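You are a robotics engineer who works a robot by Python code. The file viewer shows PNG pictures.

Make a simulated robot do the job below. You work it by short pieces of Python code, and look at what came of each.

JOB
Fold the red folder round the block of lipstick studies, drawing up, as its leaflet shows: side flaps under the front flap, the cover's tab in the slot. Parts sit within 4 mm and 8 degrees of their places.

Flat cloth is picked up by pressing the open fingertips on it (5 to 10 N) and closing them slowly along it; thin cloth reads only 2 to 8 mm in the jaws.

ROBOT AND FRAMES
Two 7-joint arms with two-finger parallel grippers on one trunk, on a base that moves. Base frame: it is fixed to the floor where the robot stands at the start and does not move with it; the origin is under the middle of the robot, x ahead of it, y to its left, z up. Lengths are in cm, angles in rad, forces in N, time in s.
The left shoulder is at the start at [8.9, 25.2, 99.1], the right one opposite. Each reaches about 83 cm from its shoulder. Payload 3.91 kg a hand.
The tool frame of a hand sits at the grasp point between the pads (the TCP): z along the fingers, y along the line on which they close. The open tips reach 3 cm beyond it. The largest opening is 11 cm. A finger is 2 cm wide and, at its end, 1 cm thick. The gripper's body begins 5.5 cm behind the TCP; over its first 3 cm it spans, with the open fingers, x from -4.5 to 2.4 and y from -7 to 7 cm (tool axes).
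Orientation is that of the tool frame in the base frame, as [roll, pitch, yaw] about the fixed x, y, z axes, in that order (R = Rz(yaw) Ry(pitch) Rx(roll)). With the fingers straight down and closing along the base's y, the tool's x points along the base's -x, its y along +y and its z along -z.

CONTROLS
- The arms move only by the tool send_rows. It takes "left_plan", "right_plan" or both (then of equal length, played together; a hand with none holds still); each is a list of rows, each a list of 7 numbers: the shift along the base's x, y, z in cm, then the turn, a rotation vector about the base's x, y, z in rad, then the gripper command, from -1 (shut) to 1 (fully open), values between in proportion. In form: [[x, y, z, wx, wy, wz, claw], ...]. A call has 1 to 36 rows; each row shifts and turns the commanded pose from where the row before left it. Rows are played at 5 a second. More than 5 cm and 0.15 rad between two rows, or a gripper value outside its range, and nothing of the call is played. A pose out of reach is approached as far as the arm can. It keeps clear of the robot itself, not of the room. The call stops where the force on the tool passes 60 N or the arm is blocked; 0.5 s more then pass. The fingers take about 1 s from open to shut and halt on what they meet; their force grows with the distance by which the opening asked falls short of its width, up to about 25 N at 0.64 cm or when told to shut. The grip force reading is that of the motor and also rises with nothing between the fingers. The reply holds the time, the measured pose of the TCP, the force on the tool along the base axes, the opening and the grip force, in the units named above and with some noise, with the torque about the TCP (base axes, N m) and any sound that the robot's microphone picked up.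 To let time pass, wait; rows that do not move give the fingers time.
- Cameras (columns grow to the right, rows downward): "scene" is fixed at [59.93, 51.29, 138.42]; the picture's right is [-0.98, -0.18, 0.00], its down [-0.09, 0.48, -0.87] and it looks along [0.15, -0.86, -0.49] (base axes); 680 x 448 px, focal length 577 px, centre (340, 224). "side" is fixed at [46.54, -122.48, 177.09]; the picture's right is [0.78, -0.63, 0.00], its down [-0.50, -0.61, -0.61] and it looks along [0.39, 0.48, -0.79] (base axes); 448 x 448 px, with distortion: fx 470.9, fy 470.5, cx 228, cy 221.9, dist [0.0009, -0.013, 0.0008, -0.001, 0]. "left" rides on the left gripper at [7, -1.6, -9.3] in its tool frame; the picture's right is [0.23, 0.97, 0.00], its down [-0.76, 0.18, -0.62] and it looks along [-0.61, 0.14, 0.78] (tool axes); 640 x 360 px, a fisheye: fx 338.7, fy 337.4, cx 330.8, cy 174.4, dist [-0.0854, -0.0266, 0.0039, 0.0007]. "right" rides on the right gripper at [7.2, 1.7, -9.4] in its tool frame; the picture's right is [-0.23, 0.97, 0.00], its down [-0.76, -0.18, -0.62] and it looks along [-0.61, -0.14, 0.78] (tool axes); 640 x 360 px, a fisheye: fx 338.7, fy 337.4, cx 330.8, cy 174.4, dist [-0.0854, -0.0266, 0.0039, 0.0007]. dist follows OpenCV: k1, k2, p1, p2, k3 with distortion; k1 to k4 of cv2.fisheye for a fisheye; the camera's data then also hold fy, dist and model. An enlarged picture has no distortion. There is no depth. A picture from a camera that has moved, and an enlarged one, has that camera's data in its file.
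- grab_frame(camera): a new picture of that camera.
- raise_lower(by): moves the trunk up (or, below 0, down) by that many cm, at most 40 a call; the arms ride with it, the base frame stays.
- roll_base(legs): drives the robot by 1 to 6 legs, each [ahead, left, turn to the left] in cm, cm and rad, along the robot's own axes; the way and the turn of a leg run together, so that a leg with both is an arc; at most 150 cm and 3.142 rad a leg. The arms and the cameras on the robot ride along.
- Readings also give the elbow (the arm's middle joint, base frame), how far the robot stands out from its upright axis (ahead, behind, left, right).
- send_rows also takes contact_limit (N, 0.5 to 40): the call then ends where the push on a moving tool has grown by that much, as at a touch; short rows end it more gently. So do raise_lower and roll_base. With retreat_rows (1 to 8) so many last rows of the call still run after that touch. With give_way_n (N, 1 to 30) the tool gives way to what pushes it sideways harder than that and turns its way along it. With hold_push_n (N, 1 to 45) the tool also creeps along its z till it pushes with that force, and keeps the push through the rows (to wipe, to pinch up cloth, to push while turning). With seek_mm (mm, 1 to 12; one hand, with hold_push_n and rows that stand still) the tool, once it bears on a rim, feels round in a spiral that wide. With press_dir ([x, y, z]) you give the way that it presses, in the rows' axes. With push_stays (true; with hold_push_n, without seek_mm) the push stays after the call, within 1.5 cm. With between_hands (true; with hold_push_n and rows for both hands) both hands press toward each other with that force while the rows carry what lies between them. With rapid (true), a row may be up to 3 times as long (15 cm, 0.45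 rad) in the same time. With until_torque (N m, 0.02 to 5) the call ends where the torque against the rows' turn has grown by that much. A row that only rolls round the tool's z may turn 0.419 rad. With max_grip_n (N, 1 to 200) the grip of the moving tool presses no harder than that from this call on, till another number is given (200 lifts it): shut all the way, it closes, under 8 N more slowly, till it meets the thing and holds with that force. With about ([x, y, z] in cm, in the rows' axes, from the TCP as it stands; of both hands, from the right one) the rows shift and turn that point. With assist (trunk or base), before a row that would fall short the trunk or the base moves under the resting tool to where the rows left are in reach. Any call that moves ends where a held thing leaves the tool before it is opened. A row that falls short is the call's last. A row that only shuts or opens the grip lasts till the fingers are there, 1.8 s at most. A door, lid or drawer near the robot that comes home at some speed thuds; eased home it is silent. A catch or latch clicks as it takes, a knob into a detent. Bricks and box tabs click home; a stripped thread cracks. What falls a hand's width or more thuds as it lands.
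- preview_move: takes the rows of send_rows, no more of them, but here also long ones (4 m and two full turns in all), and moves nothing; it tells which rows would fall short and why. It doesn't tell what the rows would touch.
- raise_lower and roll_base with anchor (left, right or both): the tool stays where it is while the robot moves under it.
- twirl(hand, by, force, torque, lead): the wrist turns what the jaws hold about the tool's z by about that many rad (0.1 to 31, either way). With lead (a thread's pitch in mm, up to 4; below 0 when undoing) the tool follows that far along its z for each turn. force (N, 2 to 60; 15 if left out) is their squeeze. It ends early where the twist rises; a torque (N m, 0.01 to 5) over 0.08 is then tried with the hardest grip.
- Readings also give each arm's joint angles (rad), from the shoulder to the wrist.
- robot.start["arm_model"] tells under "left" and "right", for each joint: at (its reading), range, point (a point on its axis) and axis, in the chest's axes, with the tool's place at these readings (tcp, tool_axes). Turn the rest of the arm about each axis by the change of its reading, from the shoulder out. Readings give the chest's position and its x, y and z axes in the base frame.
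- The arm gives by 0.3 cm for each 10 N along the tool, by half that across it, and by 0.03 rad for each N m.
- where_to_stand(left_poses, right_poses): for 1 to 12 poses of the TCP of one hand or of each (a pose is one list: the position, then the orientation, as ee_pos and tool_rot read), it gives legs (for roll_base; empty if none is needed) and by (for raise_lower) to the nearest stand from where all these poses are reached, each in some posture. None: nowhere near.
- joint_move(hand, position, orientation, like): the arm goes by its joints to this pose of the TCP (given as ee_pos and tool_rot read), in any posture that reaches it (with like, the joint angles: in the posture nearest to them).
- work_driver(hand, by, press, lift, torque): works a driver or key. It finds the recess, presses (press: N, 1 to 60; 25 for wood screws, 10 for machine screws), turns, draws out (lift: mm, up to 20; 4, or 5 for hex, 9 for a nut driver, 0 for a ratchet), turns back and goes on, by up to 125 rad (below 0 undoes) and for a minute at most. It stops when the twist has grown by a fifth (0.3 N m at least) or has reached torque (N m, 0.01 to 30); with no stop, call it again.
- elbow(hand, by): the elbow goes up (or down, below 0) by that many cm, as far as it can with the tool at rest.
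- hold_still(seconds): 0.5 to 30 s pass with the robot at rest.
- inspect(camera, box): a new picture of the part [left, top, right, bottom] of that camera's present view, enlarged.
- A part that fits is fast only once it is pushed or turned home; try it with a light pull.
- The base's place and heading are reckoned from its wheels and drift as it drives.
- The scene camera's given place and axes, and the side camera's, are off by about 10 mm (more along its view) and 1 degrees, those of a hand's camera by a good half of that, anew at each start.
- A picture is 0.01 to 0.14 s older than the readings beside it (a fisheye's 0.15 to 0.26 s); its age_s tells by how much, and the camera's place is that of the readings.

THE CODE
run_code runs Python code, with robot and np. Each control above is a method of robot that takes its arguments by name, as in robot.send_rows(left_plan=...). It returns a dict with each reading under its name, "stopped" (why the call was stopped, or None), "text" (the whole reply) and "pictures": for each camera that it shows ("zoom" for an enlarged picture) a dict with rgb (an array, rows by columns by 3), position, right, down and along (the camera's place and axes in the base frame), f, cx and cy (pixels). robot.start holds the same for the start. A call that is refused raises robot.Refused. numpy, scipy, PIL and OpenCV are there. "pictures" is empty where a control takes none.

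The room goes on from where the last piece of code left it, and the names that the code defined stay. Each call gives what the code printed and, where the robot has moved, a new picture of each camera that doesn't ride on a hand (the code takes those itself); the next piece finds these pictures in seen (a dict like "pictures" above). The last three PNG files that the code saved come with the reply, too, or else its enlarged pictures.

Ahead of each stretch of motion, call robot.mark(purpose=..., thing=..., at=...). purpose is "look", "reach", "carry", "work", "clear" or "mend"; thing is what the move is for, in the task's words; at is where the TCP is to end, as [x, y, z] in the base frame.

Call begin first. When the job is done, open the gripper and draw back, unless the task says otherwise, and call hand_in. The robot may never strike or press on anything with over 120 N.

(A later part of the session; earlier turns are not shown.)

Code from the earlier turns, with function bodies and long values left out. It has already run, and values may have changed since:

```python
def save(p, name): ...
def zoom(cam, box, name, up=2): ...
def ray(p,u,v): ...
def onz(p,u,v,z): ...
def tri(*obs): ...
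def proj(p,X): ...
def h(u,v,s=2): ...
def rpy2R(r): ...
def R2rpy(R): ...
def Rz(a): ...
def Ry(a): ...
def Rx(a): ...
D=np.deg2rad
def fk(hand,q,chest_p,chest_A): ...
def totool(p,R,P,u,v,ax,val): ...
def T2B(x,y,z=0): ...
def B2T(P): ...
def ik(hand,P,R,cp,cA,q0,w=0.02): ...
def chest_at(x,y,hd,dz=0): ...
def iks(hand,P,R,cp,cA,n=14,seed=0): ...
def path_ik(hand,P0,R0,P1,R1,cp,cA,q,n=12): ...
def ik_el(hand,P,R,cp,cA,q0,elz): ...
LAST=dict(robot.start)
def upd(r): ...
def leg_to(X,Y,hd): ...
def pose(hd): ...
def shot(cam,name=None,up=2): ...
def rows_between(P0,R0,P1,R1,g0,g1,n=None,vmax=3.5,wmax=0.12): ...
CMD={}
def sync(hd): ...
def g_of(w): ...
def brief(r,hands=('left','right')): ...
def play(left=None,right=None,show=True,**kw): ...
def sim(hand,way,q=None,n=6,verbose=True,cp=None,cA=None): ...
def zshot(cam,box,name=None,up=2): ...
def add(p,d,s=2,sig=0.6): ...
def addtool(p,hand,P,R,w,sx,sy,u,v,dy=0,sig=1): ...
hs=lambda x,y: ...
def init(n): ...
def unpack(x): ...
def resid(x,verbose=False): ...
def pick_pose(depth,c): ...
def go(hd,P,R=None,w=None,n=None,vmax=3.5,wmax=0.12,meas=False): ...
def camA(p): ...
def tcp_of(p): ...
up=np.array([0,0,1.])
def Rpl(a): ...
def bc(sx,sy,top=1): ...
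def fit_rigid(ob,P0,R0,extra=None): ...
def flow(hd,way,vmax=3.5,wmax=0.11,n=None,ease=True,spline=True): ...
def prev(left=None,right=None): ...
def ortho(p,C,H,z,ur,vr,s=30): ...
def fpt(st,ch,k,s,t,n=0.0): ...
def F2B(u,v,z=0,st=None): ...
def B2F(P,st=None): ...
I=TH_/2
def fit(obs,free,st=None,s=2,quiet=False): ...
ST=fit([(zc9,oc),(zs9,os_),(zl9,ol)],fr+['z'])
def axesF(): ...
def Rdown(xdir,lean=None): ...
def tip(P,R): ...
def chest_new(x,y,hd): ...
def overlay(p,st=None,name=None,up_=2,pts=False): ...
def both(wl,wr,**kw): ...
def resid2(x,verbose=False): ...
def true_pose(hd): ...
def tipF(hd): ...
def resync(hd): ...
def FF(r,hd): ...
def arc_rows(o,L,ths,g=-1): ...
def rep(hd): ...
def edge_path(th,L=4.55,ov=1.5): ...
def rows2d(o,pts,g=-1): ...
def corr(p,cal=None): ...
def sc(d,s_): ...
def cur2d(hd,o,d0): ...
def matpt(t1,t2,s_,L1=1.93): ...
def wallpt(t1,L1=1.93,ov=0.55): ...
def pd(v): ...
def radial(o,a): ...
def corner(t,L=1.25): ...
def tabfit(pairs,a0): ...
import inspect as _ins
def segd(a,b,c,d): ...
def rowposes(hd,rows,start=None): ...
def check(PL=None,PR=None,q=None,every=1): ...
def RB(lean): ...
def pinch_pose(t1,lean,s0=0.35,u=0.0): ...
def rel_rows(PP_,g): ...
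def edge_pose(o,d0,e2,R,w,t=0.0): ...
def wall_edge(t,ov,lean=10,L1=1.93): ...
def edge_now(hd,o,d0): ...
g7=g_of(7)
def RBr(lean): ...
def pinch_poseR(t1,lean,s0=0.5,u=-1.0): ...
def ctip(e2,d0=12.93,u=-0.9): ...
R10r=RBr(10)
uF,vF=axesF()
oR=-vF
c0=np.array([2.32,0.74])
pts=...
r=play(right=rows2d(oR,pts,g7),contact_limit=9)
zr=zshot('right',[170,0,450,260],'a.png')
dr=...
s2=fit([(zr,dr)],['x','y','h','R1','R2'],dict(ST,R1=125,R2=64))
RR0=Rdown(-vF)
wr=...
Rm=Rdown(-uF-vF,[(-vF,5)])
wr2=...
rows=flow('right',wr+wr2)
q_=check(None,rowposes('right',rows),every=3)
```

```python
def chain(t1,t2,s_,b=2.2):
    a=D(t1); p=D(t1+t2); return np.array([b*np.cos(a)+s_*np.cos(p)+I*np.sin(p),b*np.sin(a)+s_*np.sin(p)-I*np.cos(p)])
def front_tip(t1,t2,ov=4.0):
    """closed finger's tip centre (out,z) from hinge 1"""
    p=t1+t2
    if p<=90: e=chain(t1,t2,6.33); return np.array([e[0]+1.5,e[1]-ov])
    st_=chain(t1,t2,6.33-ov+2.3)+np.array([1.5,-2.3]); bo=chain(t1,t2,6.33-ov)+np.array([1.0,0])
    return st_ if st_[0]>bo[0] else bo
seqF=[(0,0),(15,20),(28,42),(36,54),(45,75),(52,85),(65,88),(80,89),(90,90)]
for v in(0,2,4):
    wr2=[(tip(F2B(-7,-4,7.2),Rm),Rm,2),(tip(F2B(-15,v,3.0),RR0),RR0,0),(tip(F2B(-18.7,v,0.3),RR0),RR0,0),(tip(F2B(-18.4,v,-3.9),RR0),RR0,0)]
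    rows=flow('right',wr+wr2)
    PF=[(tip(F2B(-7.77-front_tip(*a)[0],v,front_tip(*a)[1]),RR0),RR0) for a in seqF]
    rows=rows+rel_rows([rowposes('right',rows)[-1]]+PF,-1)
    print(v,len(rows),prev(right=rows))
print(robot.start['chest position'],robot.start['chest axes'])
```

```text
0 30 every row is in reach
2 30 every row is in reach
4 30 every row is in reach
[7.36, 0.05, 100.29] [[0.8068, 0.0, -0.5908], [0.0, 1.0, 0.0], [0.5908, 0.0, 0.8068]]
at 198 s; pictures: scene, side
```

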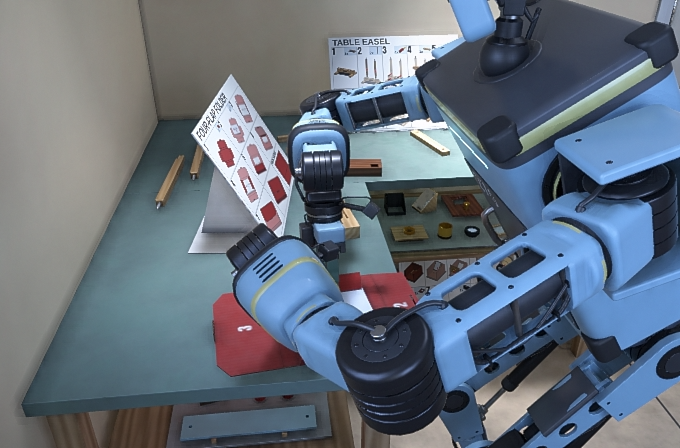

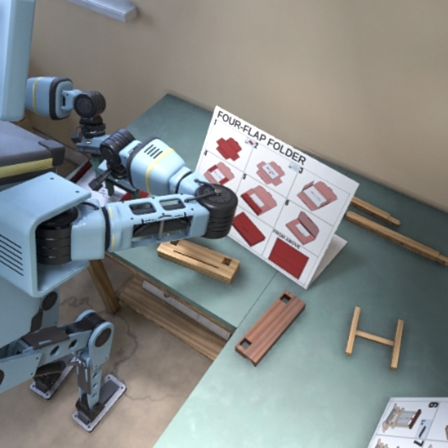

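```python
r=play(right=rows2d(oR,[np.zeros(2),np.array([-0.12,-0.09]),np.array([-0.24,-0.19]),np.array([-0.32,-0.27])],g7),contact_limit=4,show=False)
print(r['stopped'],FF(r,'right'),edge_now('right',oR,11.0))
resync('right')
robot.mark(purpose='clear',thing='right side flap of the folder',at=pd(wr[-1][0]))
r=play(right=flow('right',wr,vmax=1.6),show=False)
zr=zshot('right',[170,0,450,260],'a.png')
resync('left'); CMD['left'][0]=CMD['left'][0]-up*0.95
RH3=Rdown(vF,[(uF,22)]); RHm=Rdown(vF-uF,[(uF,24),(vF,8)])
wl=[(tip(F2B(3.0,3.6,2.6),CMD['left'][1]),None),(tip(F2B(4.2,2.2,3.2),RHm),RHm),(tip(F2B(5.2,1.0,1.9),RH3),RH3)]
wr2=[(tip(F2B(-7,-5,7.4),Rm),Rm,2),(tip(F2B(-15,0,3.2),RR0),RR0,0),(tip(F2B(-18.8,1,0.5),RR0),RR0,0),(tip(F2B(-18.5,1,-3.9),RR0),RR0,0)]
pl=both(wl,wr2); print(len(pl['left']),prev(**pl))
q_=check(rowposes('left',pl['left']),rowposes('right',pl['right']),every=3)
PF=[(tip(F2B(-7.77-front_tip(*a)[0],1,front_tip(*a)[1]),RR0),RR0) for a in seqF]
check([rowposes('left',pl['left'])[-1]],PF,q=q_);
```

```text
stopped in row 2 (right hand): the force on the tool changed by as much as was asked; the commanded pose now lies on the row's line, as far along as the tool got [-0.02 -3.49  2.8 ] [-0.71  1.27]
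19 every row is in reach
0 wrists 27.1 forearms 27.1 bodies 19.3 L fore-R hand 24.6 R fore-L hand 26.6 {'left': (np.float64(0.0), np.float64(0.63)), 'right': (np.float64(0.0), np.float64(0.25))} elbL [12. 94. 97.] elbR [11. 13. 99.] wrR [ 15.  43. 102.]
3 wrists 25.6 forearms 25.6 bodies 18.3 L fore-R hand 23.9 R fore-L hand 25.1 {'left': (np.float64(0.0), np.float64(0.57)), 'right': (np.float64(0.0), np.float64(0.2))} elbL [13. 93. 98.] elbR [ 12.  14. 100.] wrR [ 12.  45. 103.]
6 wrists 24.8 forearms 24.8 bodies 18.1 L fore-R hand 23.5 R fore-L hand 24.3 {'left': (np.float64(0.0), np.float64(0.53)), 'right': (np.float64(0.0), np.float64(0.15))} elbL [13. 92. 98.] elbR [ 13.  17. 100.] wrR [  9.  47. 103.]
9 wrists 24.7 forearms 24.7 bodies 18.8 L fore-R hand 23.8 R fore-L hand 24.2 {'left': (np.float64(0.0), np.float64(0.49)), 'right': (np.float64(0.0), np.float64(0.11))} elbL [14. 90. 99.] elbR [ 15.  20. 100.] wrR [  6.  50. 103.]
12 wrists 25.9 forearms 25.8 bodies 20.4 L fore-R hand 25.5 R fore-L hand 25.0 {'left': (np.float64(0.0), np.float64(0.45)), 'right': (np.float64(0.0), np.float64(0.1))} elbL [14. 89. 99.] elbR [16. 24. 99.] wrR [  3.  52. 101.]
15 wrists 30.3 forearms 27.0 bodies 25.2 L fore-R hand 29.3 R fore-L hand 25.6 {'left': (np.float64(0.0), np.float64(0.42)), 'right': (np.float64(0.0), np.float64(0.07))} elbL [14. 87. 99.] elbR [16. 30. 97.] wrR [-3. 54. 98.]
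18 wrists 32.2 forearms 27.6 bodies 27.1 L fore-R hand 30.9 R fore-L hand 24.7 {'left': (np.float64(0.0), np.float64(0.4)), 'right': (np.float64(0.0), np.float64(0.14))} elbL [15. 86. 99.] elbR [15. 30. 93.] wrR [-4. 55. 92.]
0 wrists 31.6 forearms 27.5 bodies 26.4 L fore-R hand 30.2 R fore-L hand 24.4 {'left': (np.float64(0.0), np.float64(0.4)), 'right': (np.float64(0.0), np.float64(0.16))} elbL [15. 86. 99.] elbR [15. 30. 93.] wrR [-4. 55. 92.]
1 wrists 30.1 forearms 26.3 bodies 25.2 L fore-R hand 28.7 R fore-L hand 24.7 {'left': (np.float64(0.0), np.float64(0.4)), 'right': (np.float64(0.0), np.float64(0.11))} elbL [15. 86. 99.] elbR [16. 30. 96.] wrR [-3. 55. 96.]
2 wrists 27.0 forearms 24.8 bodies 22.1 L fore-R hand 25.7 R fore-L hand 24.0 {'left': (np.float64(0.0), np.float64(0.4)), 'right': (np.float64(0.0), np.float64(0.15))} elbL [15. 86. 99.] elbR [16. 29. 98.] wrR [ 1. 55. 99.]
3 wrists 24.8 forearms 23.5 bodies 19.9 L fore-R hand 23.5 R fore-L hand 22.9 {'left': (np.float64(0.0), np.float64(0.4)), 'right': (np.float64(0.0), np.float64(0.19))} elbL [15. 86. 99.] elbR [16. 28. 99.] wrR [  3.  55. 100.]
4 wrists 22.9 forearms 21.9 bodies 18.0 L fore-R hand 21.7 R fore-L hand 21.6 {'left': (np.float64(0.0), np.float64(0.4)), 'right': (np.float64(0.0), np.float64(0.24))} elbL [15. 86. 99.] elbR [ 16.  27. 100.] wrR [  5.  56. 100.]
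5 wrists 22.2 forearms 21.1 bodies 17.2 L fore-R hand 21.0 R fore-L hand 21.0 {'left': (np.float64(0.0), np.float64(0.4)), 'right': (np.float64(0.0), np.float64(0.26))} elbL [15. 86. 99.] elbR [ 16.  27. 100.] wrR [ 6. 56. 99.]
6 wrists 21.3 forearms 20.3 bodies 16.3 L fore-R hand 20.2 R fore-L hand 20.3 {'left': (np.float64(0.0), np.float64(0.4)), 'right': (np.float64(0.0), np.float64(0.29))} elbL [15. 86. 99.] elbR [ 16.  27. 100.] wrR [ 6. 56. 99.]
7 wrists 20.5 forearms 19.5 bodies 15.5 L fore-R hand 19.4 R fore-L hand 19.5 {'left': (np.float64(0.0), np.float64(0.4)), 'right': (np.float64(0.0), np.float64(0.31))} elbL [15. 86. 99.] elbR [ 16.  26. 100.] wrR [ 7. 56. 99.]
8 wrists 20.0 forearms 19.0 bodies 15.0 L fore-R hand 19.0 R fore-L hand 19.0 {'left': (np.float64(0.0), np.float64(0.4)), 'right': (np.float64(0.0), np.float64(0.33))} elbL [15. 86. 99.] elbR [16. 26. 99.] wrR [ 8. 56. 98.]
at 201 s; pictures: scene, side, a.png
```

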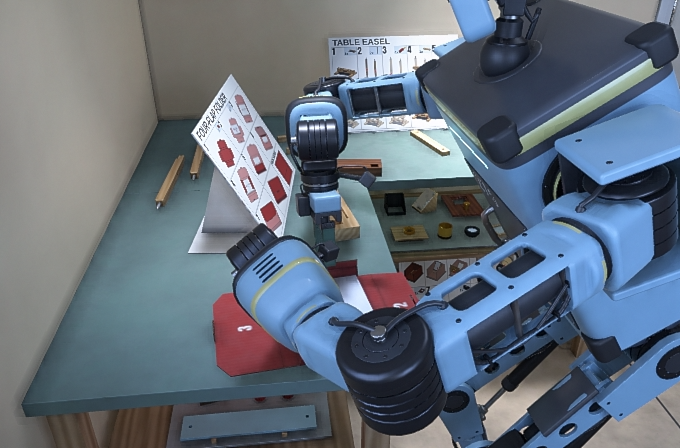

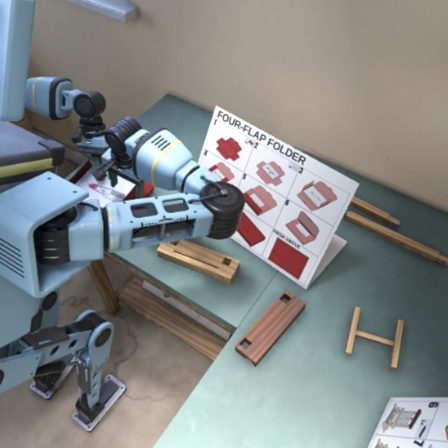

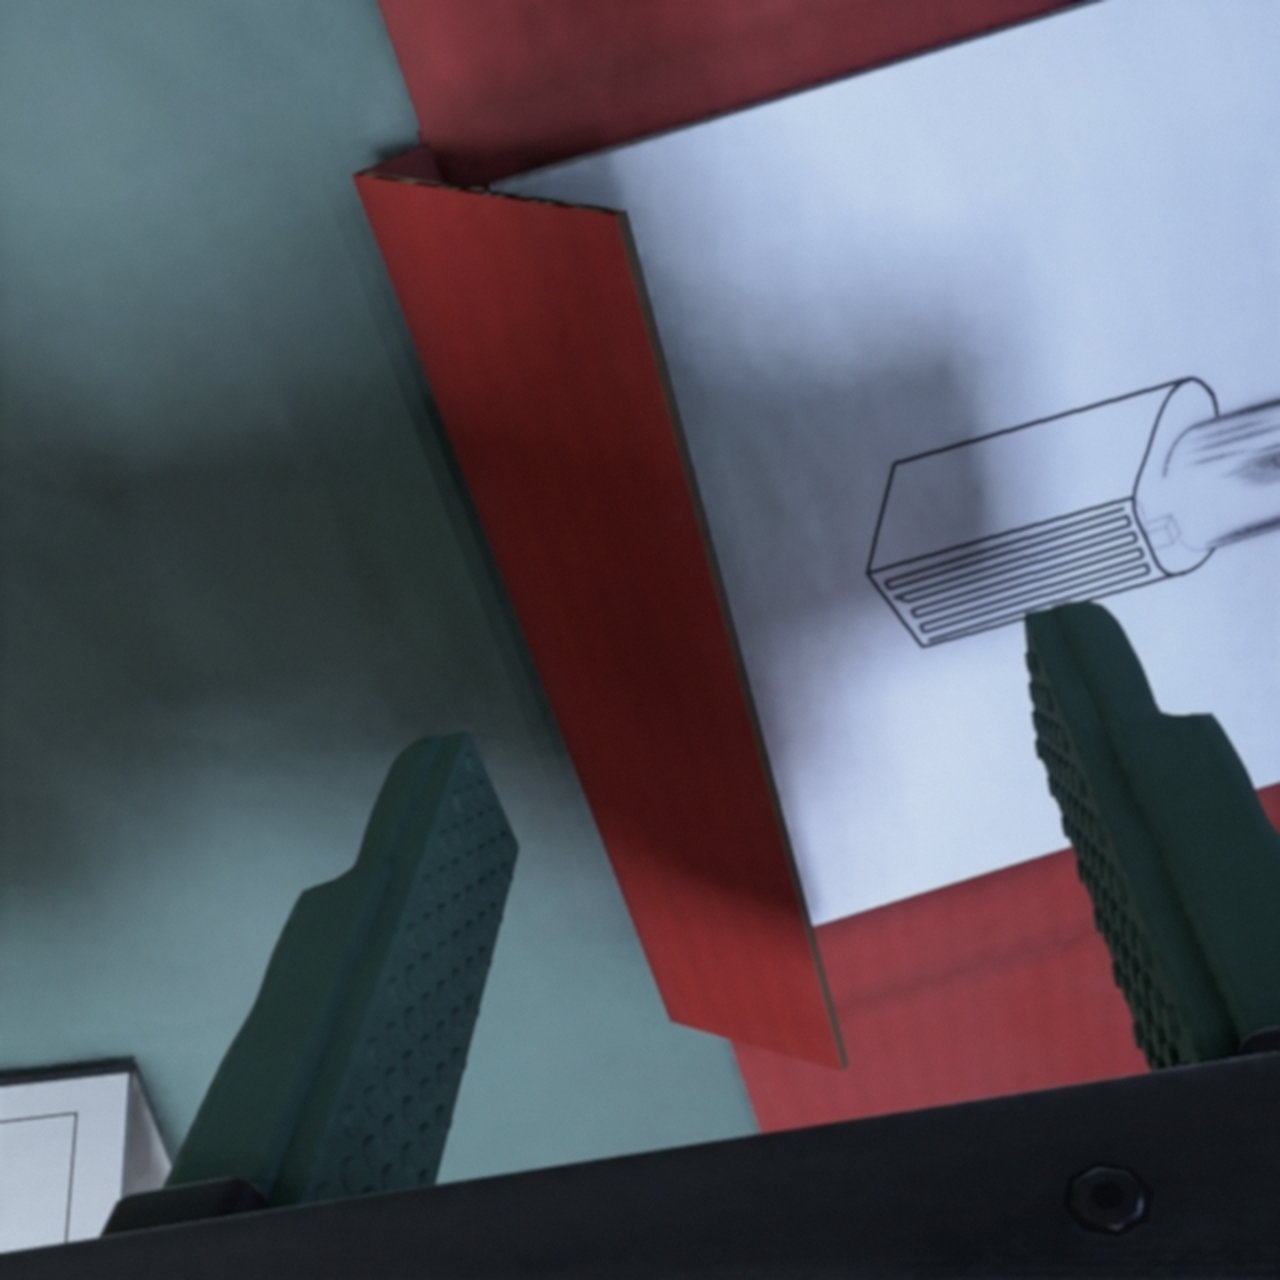

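```python
dr={('R',1,0,-7.62,0):(423,147),('R',2,0,-7.58,-I):(355,176),('R',2,4.55,-6.85,-I):(619,213),('R',2,4.55,6.85,-I):(841,1068),('R',2,0,7.58,-I):(671,1020)}
s2=fit([(zr,dr)],['x','y','h','R1','R2'],dict(ST,R1=66,R2=64)); ST['R1'],ST['R2']=s2['R1'],s2['R2']
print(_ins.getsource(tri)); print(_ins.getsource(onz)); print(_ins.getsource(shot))
ps=shot('scene'); pd_=shot('side')
cs,cd=corr(ps),corr(pd_)
print(B2T(onz(cs,(280,250),73.95)), B2T(onz(cs,(188,252),73.95)))
```

```text
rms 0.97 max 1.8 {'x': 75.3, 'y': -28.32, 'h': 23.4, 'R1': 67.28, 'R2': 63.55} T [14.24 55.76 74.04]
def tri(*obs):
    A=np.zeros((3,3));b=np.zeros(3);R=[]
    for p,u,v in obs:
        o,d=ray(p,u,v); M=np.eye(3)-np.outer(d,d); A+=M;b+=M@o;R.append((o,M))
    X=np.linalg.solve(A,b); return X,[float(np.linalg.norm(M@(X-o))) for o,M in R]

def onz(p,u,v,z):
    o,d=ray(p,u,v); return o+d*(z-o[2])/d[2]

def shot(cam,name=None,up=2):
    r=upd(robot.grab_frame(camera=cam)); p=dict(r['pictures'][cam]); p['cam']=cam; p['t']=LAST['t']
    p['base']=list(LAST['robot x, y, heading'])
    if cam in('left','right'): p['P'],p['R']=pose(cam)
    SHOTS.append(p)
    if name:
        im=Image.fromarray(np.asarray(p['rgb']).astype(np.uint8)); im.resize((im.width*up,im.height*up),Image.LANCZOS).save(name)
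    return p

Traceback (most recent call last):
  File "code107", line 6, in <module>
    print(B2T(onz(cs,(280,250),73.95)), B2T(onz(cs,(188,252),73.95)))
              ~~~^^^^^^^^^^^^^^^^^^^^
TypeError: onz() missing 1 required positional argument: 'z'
at 201 s; pictures: none, as the robot has not moved
```

```python
print(B2T(onz(cs,280,250,73.95)), B2T(onz(cs,188,252,73.95)))
X,e=tri((cs,232,73),(cd,217,105)); print('ridge?',B2T(X),e)
X,e=tri((cs,192,131),(cd,217,105)); print('ridge near',B2T(X),e)
X,e=tri((cs,232,73),(cd,358,182)); print('ridge far',B2T(X),e)
print(B2T(onz(cd,306,289,73.95)))
```

```text
[22.58 32.3  73.95] [41.72 30.82 73.95]
ridge? [ 29.27  25.46 109.28] [0.498784256260326, 0.49878425626037687]
ridge near [ 37.49  31.78 100.7 ] [0.030198757197782776, 0.03019875719780602]
ridge far [ 31.99  -9.18 100.82] [0.0500145755808317, 0.0500145755808242]
[17.7  -7.49 73.95]
at 201 s; pictures: none, as the robot has not moved
```

```python
robot.mark(purpose='reach',thing='front flap of the folder',at=pd(wr2[-1][0]))
r=play(**pl)
rep('right'); print(tipF('left'))
zr=zshot('right',[110,0,530,260],None); overlay(zr,ST,'a.png')
zl=zshot('left',[110,0,530,260],None); overlay(zl,ST,'b.png');
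```

```text
t 205.7 stopped=None
 left P[ 80.53 -24.82  78.61] T[20.27 57.57 78.61] rpy[-2.764, 0.002, 1.985] F[-0.2, -0.1, 0.0] tq[0.02, 0.05, 0.01] w0.00 gf17.4
    q[ 1.85  0.2  -1.52  1.47  1.67 -1.62 -0.21] elbowT[14.35 86.57 98.03]
 right P[ 57.84 -34.84  73.09] T[-4.36 54.63 73.09] rpy[3.129, -0.005, -1.154] F[-0.3, -0.1, 0.0] tq[0.01, 0.01, 0.0] w0.03 gf19.0
    q[ 1.73  0.15 -1.92  2.36  1.03 -1.58  0.62] elbowT[14.99 30.37 93.27] 
left joints allow a turn about the tool's z of: [2.793, -3.665]
right joints allow a turn about the tool's z of: [2.618, -3.491] chest [43.93, -36.95, 108.15]
right F [-0.2  -0.46  0.8 ] tq [-0.02  0.04 -0.03] tip [-18.59   1.11  -3.97] rep [-18.47   1.06  -3.94] | other F [ 0.23 -0.21 -0.8 ]
[5.29 1.09 1.84]
at 206 s; pictures: scene, side, a.png, b.png
```

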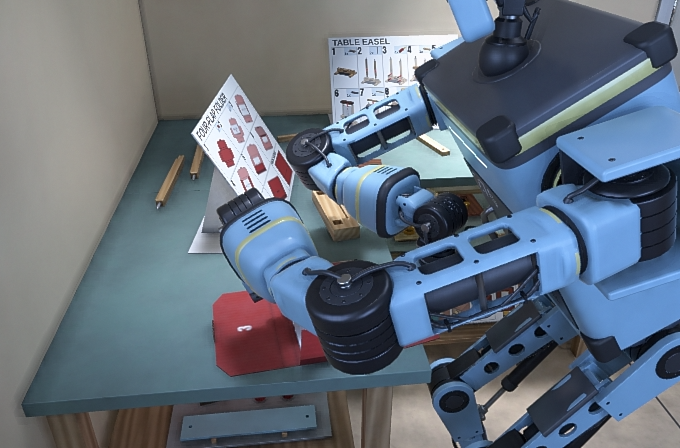

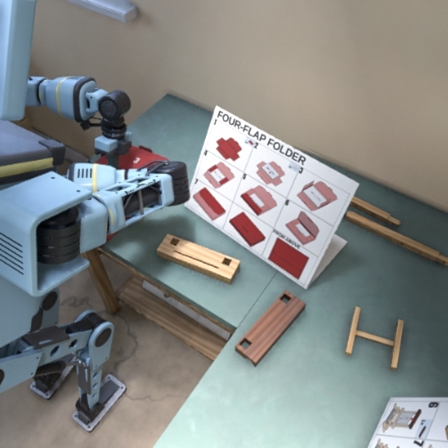

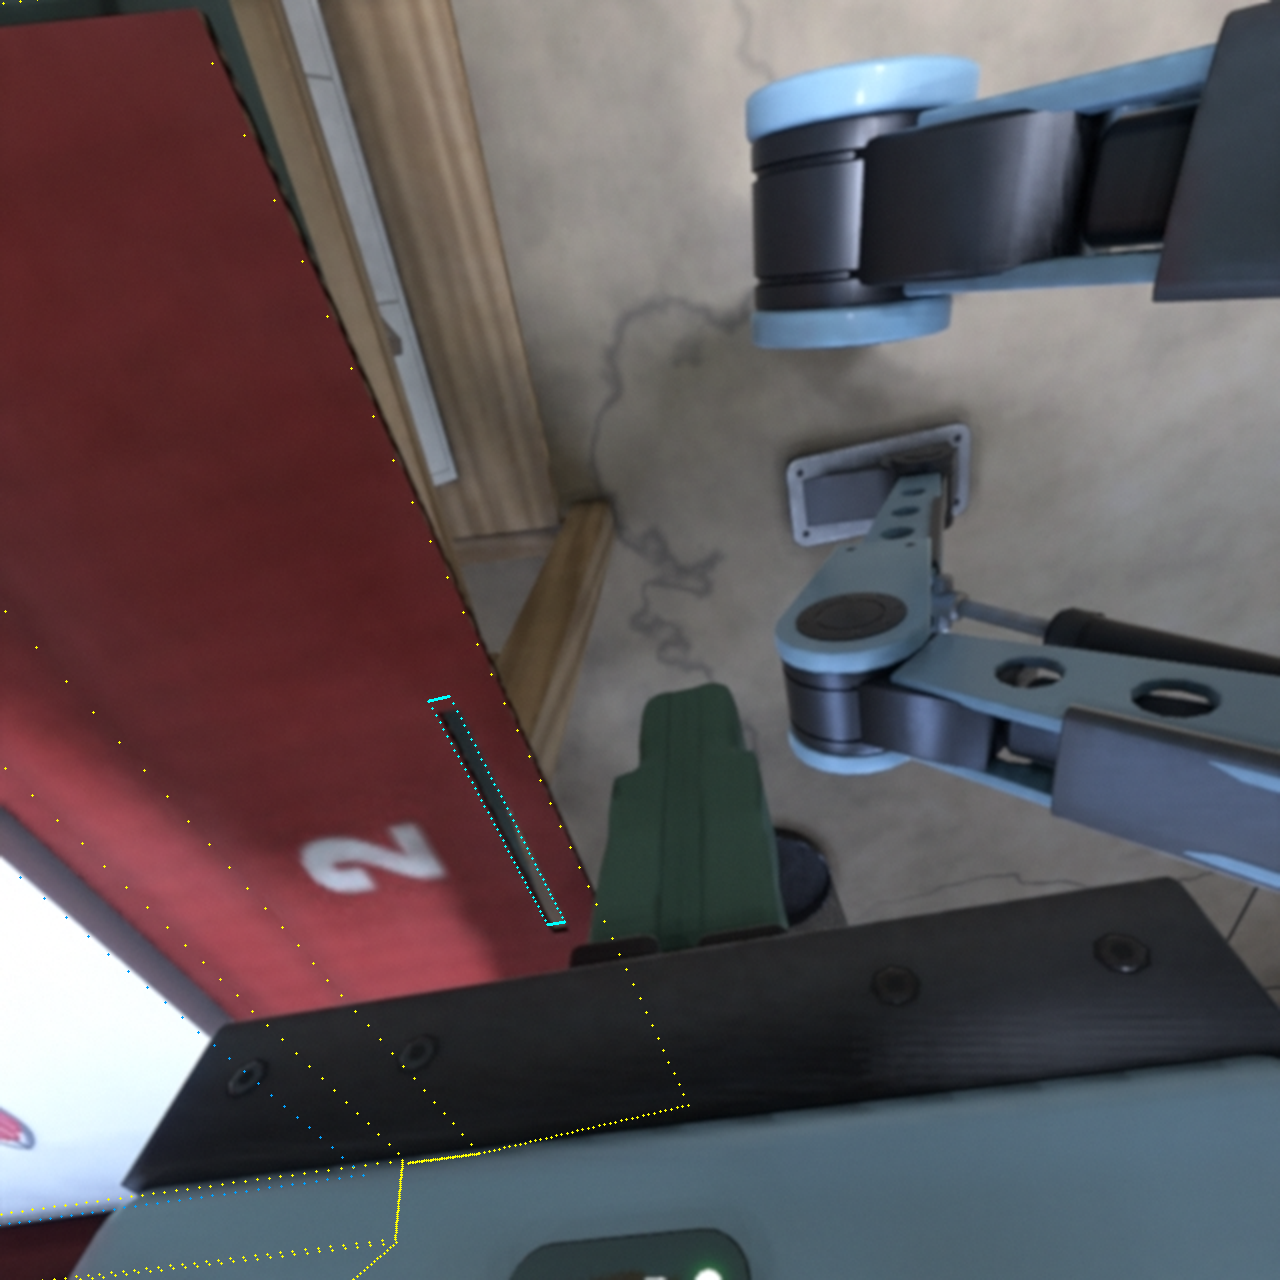

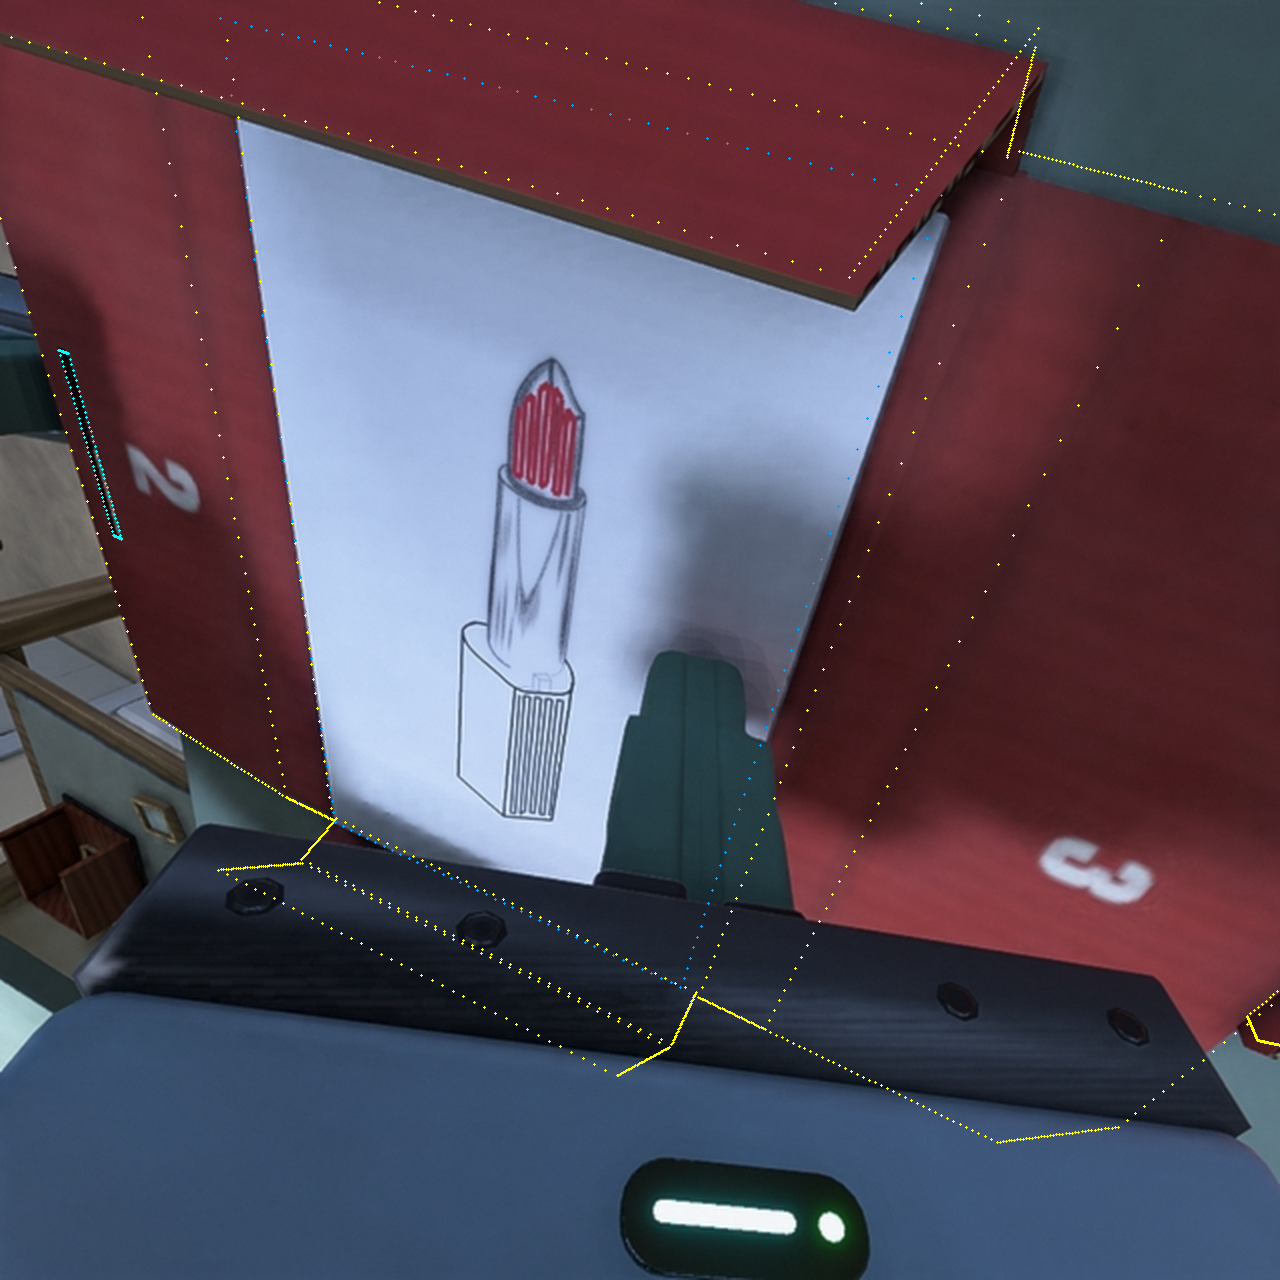

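```python
dl={('C',1,0,11,I):(1023,172),('L',2,0,7.58,-I):(1047,66),('L',2,4.55,6.85,-I):(851,294),('L',2,4.55,6.85,I):(856,310),('F',2,6.33,-9.97,I):(151,711),('F',2,5.37,2.62,I):(66,352),('F',2,5.37,-2.62,I):(119,540),('K',0,1,1,1):(941,212),('K',0,-1,-1,1):(332,816)}
s2=fit([(zl,dl)],['x','y','h','L1','L2','bu','bv','bh'])
dr={('F',2,6.33,-9.97,I):(201,9),('F',2,5.19,-2.62,I):(437,712),('F',2,5.55,-2.62,I):(458,709),('F',2,5.55,2.62,I):(569,930)}
s3=fit([(zr,dr)],['x','y','h'])
overlay(zl,s2,'a.png');
```

```text
rms 1.18 max 2.9 {'x': 75.28, 'y': -28.42, 'h': 23.36, 'L1': 69.33, 'L2': 58.28, 'bu': -0.17, 'bv': 0.07, 'bh': 0.23} T [14.19 55.66 74.04]
rms 0.95 max 1.8 {'x': 75.08, 'y': -28.3, 'h': 23.48} T [14.03 55.84 74.04]
at 206 s; pictures: a.png
```

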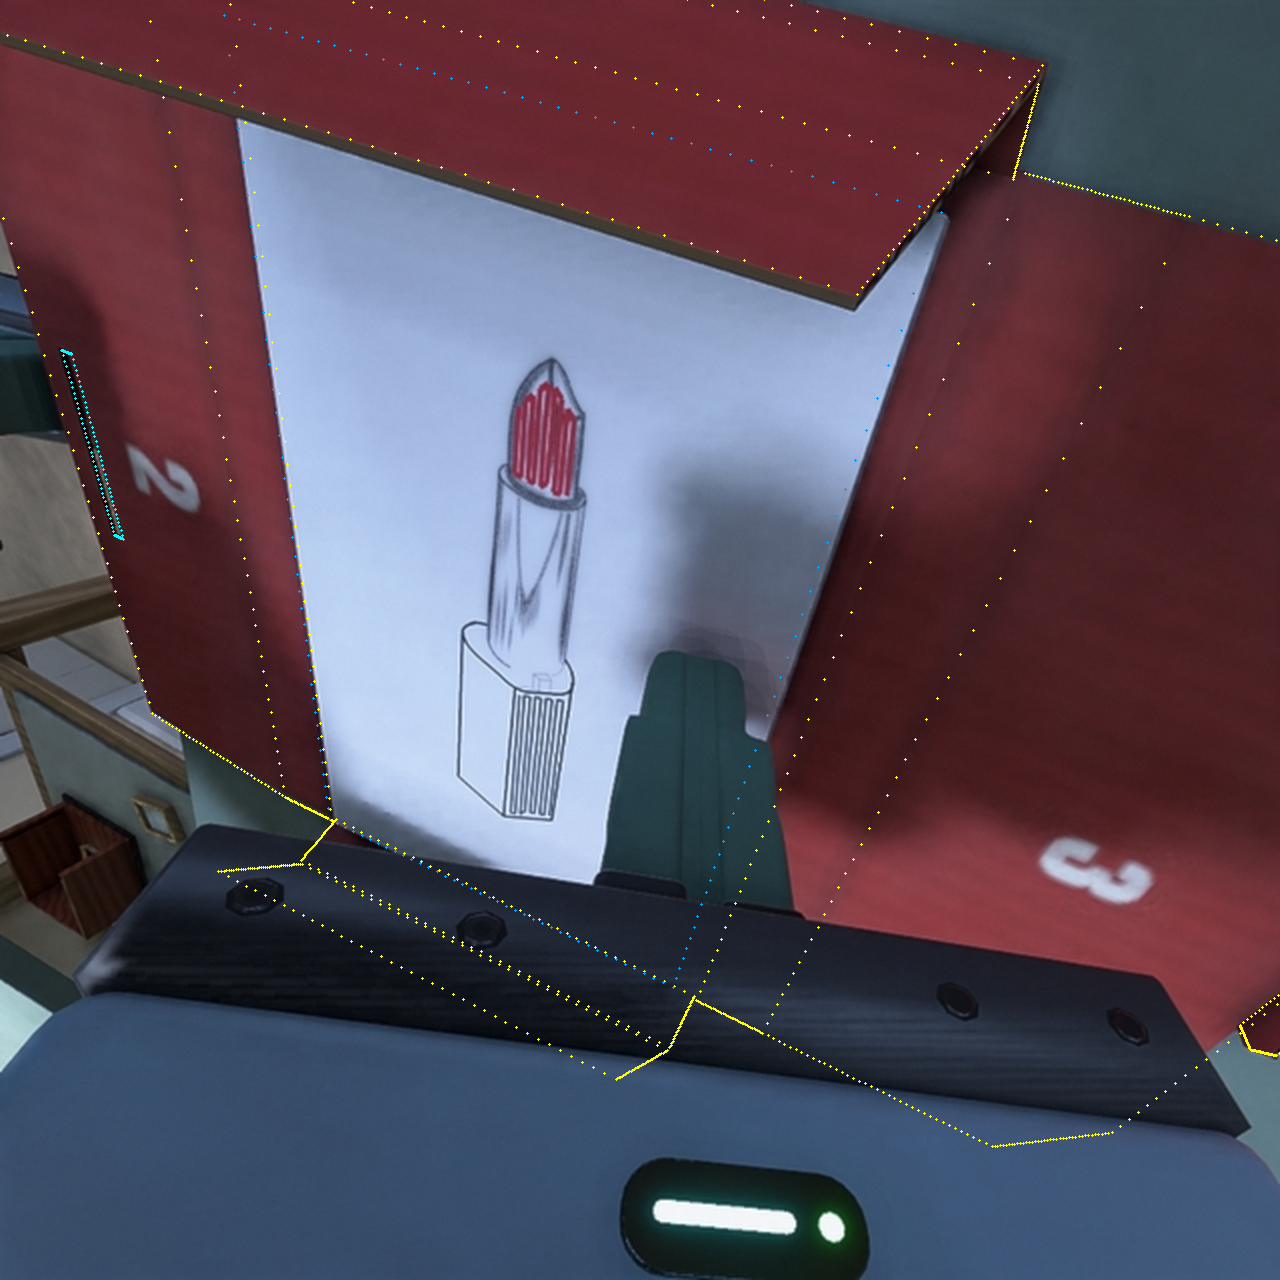

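```python
ST.update(x=75.18,y=-28.36,h=D(23.42)); uF,vF=axesF(); oF=-uF; oR=-vF; RR0=Rdown(-vF)
robot.mark(purpose='work',thing='hold the block and folder down',at=pd(tip(F2B(5.3,1.1,1.15),RH3)))
r=play(left=[[0,0,-0.5,0,0,0,-1]]+[[0,0,0,0,0,0,-1]]*5,hold_push_n=22,press_dir=[0,0,-1],push_stays=True,show=False); print(FF(r,'left'),tipF('left'))
robot.mark(purpose='work',thing='front flap of the folder',at=pd(F2B(-6.5,1,5.3)))
print(cur2d('right',oF,7.77))
rows=[list(uF*0.3)+[0,0,0,-1],list(uF*0.25)+[0,0,0,-1]]+[[0,0,0,0,0,0,-1]]*4
r=play(right=rows,hold_push_n=4,press_dir=pd(uF))
print(FF(r,'right'),cur2d('right',oF,7.77))
```

```text
[-2.69  3.35 19.8 ] [5.25 1.22 1.23]
[ 9.96 -3.9 ]
t 209.0 stopped=None
 right P[ 58.5  -34.55  72.95] T[-3.65 54.71 72.95] rpy[3.13, -0.007, -1.152] F[-4.1, -3.3, -0.3] tq[0.04, -0.06, -0.07] w0.03 gf18.5
    q[ 1.74  0.17 -1.9   2.34  1.04 -1.57  0.58] elbowT[14.71 29.8  93.38] 
right joints allow a turn about the tool's z of: [2.793, -3.665] chest [43.75, -37.05, 108.1]
[-5.07 -1.4  -0.3 ] [ 8.98 -4.05]
at 209 s; pictures: scene, side
```

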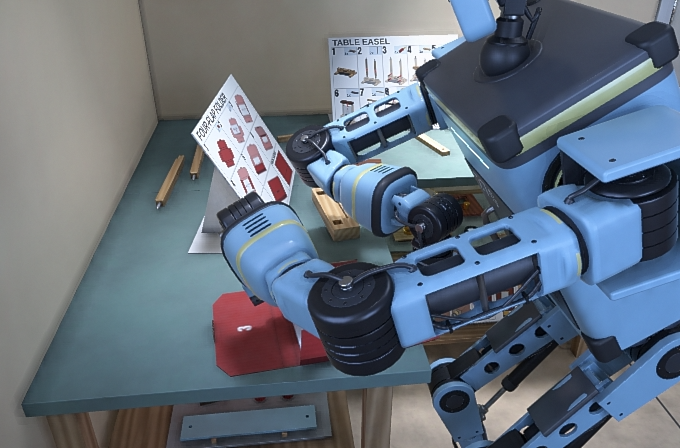

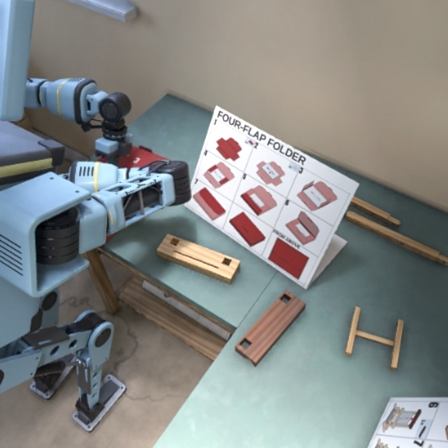

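```python
sq=[(0,0),(1.5,1.5),(4,5),(9,10),(15,15),(22,19),(28,23)]
pts=[chain(a,b,6.33) for a,b in sq]
r=play(right=rows2d(oF,pts),hold_push_n=3.5,press_dir=radial(oF,14))
c=cur2d('right',oF,7.77); print(FF(r,'right'),c,pts[-1])
zr=zshot('right',[110,0,430,260],None); overlay(zr,dict(ST,F1=28,F2=23),'a.png')
zl=zshot('left',[0,0,300,260],None); overlay(zl,dict(ST,F1=28,F2=23),'b.png');
```

```text
t 210.7 stopped=None
 right P[ 60.58 -33.58  79.17] T[-1.37 55.03 79.17] rpy[3.13, -0.007, -1.154] F[-1.0, -2.2, -1.3] tq[0.01, 0.02, -0.02] w0.03 gf18.4
    q[ 1.84  0.18 -1.73  2.39  1.24 -1.63  0.56] elbowT[16.47 29.24 97.12] 
right joints allow a turn about the tool's z of: [2.618, -3.665] chest [43.75, -37.01, 108.1]
[-1.79 -1.62 -1.3 ] [6.72 2.1 ] [6.   5.89]
at 211 s; pictures: scene, side, a.png, b.png
```

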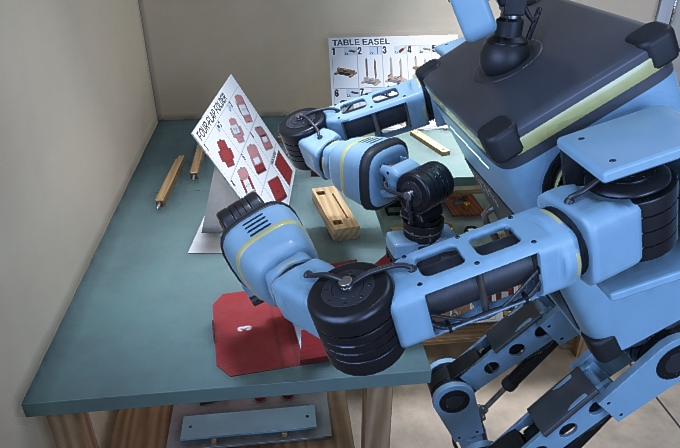

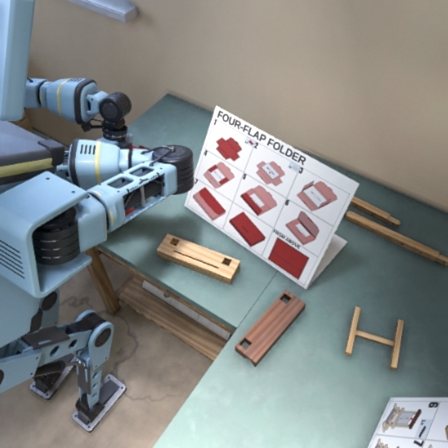

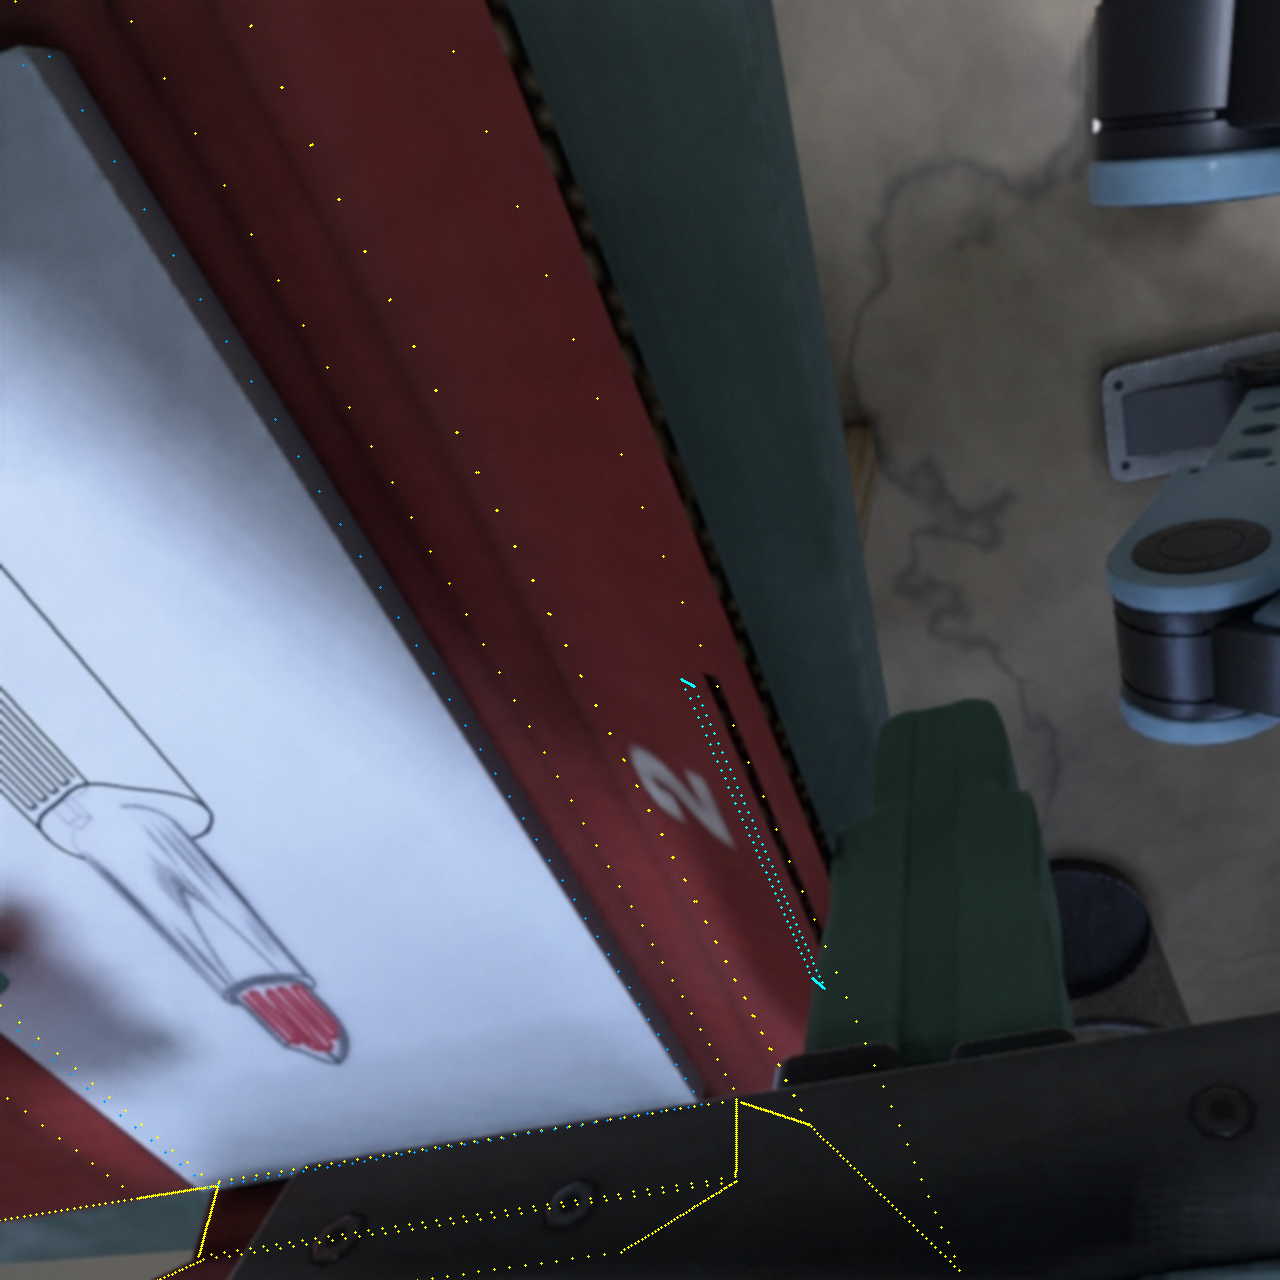

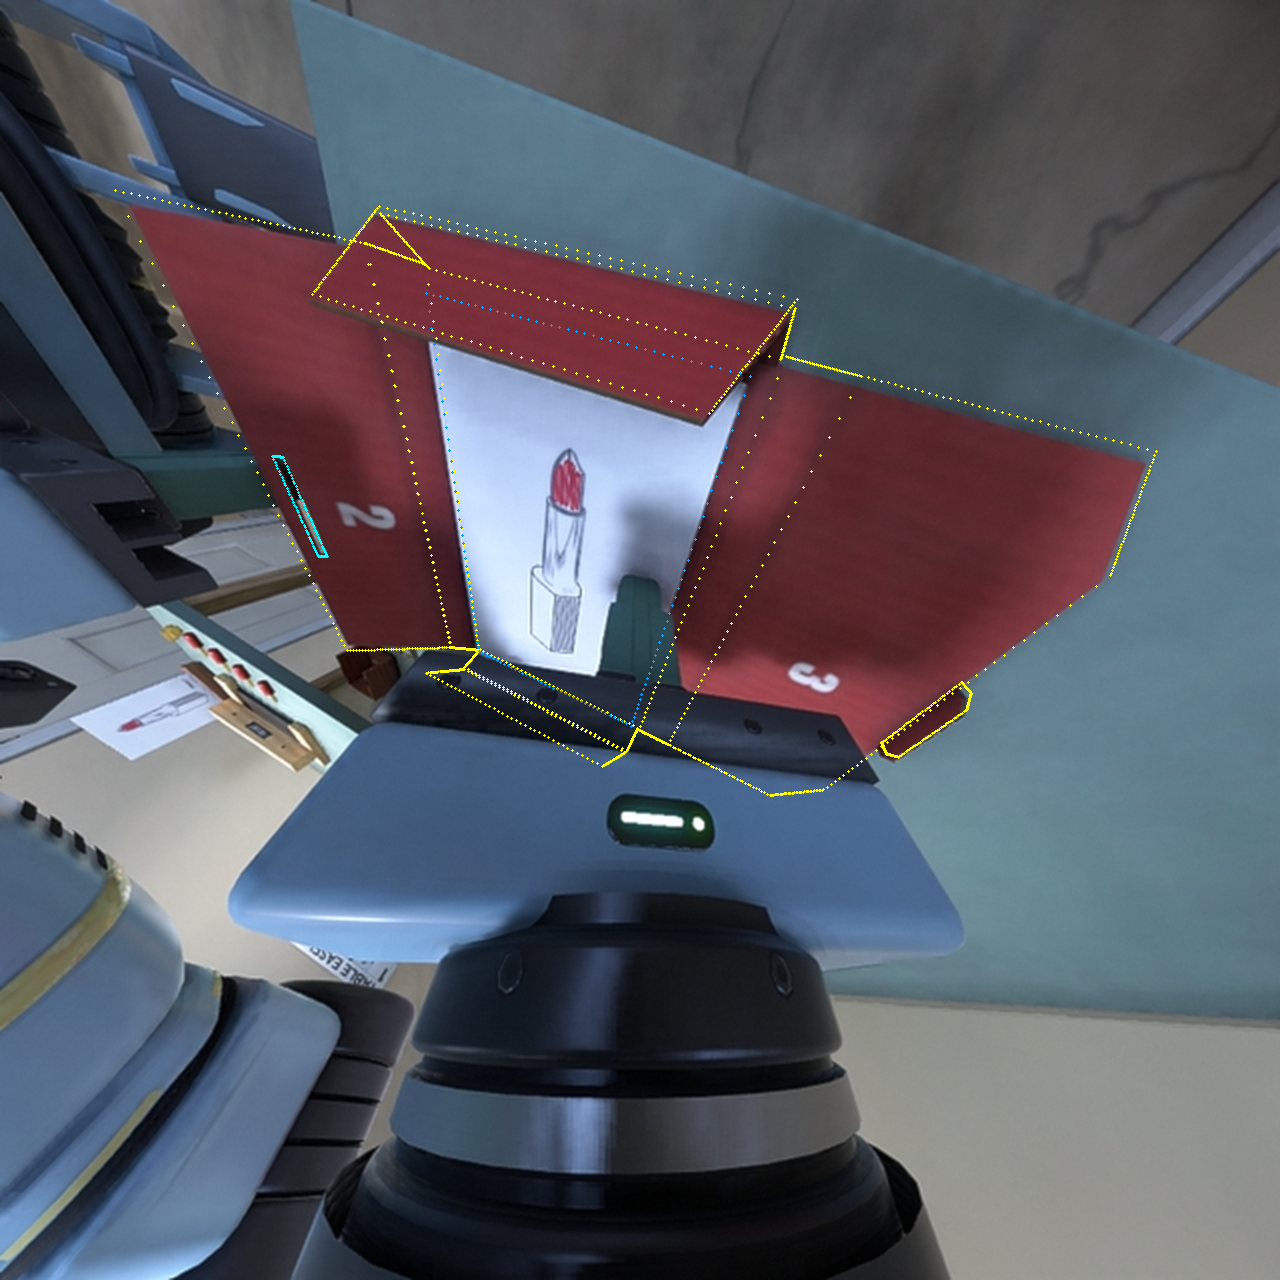

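```python
zl2=zshot('left',[60,30,300,230],'a.png')
zc=zshot('scene',[340,240,460,380],'b.png')
zr2=zshot('right',[150,0,350,60],'c.png')
```

```text
at 211 s; pictures: a.png, b.png, c.png
```

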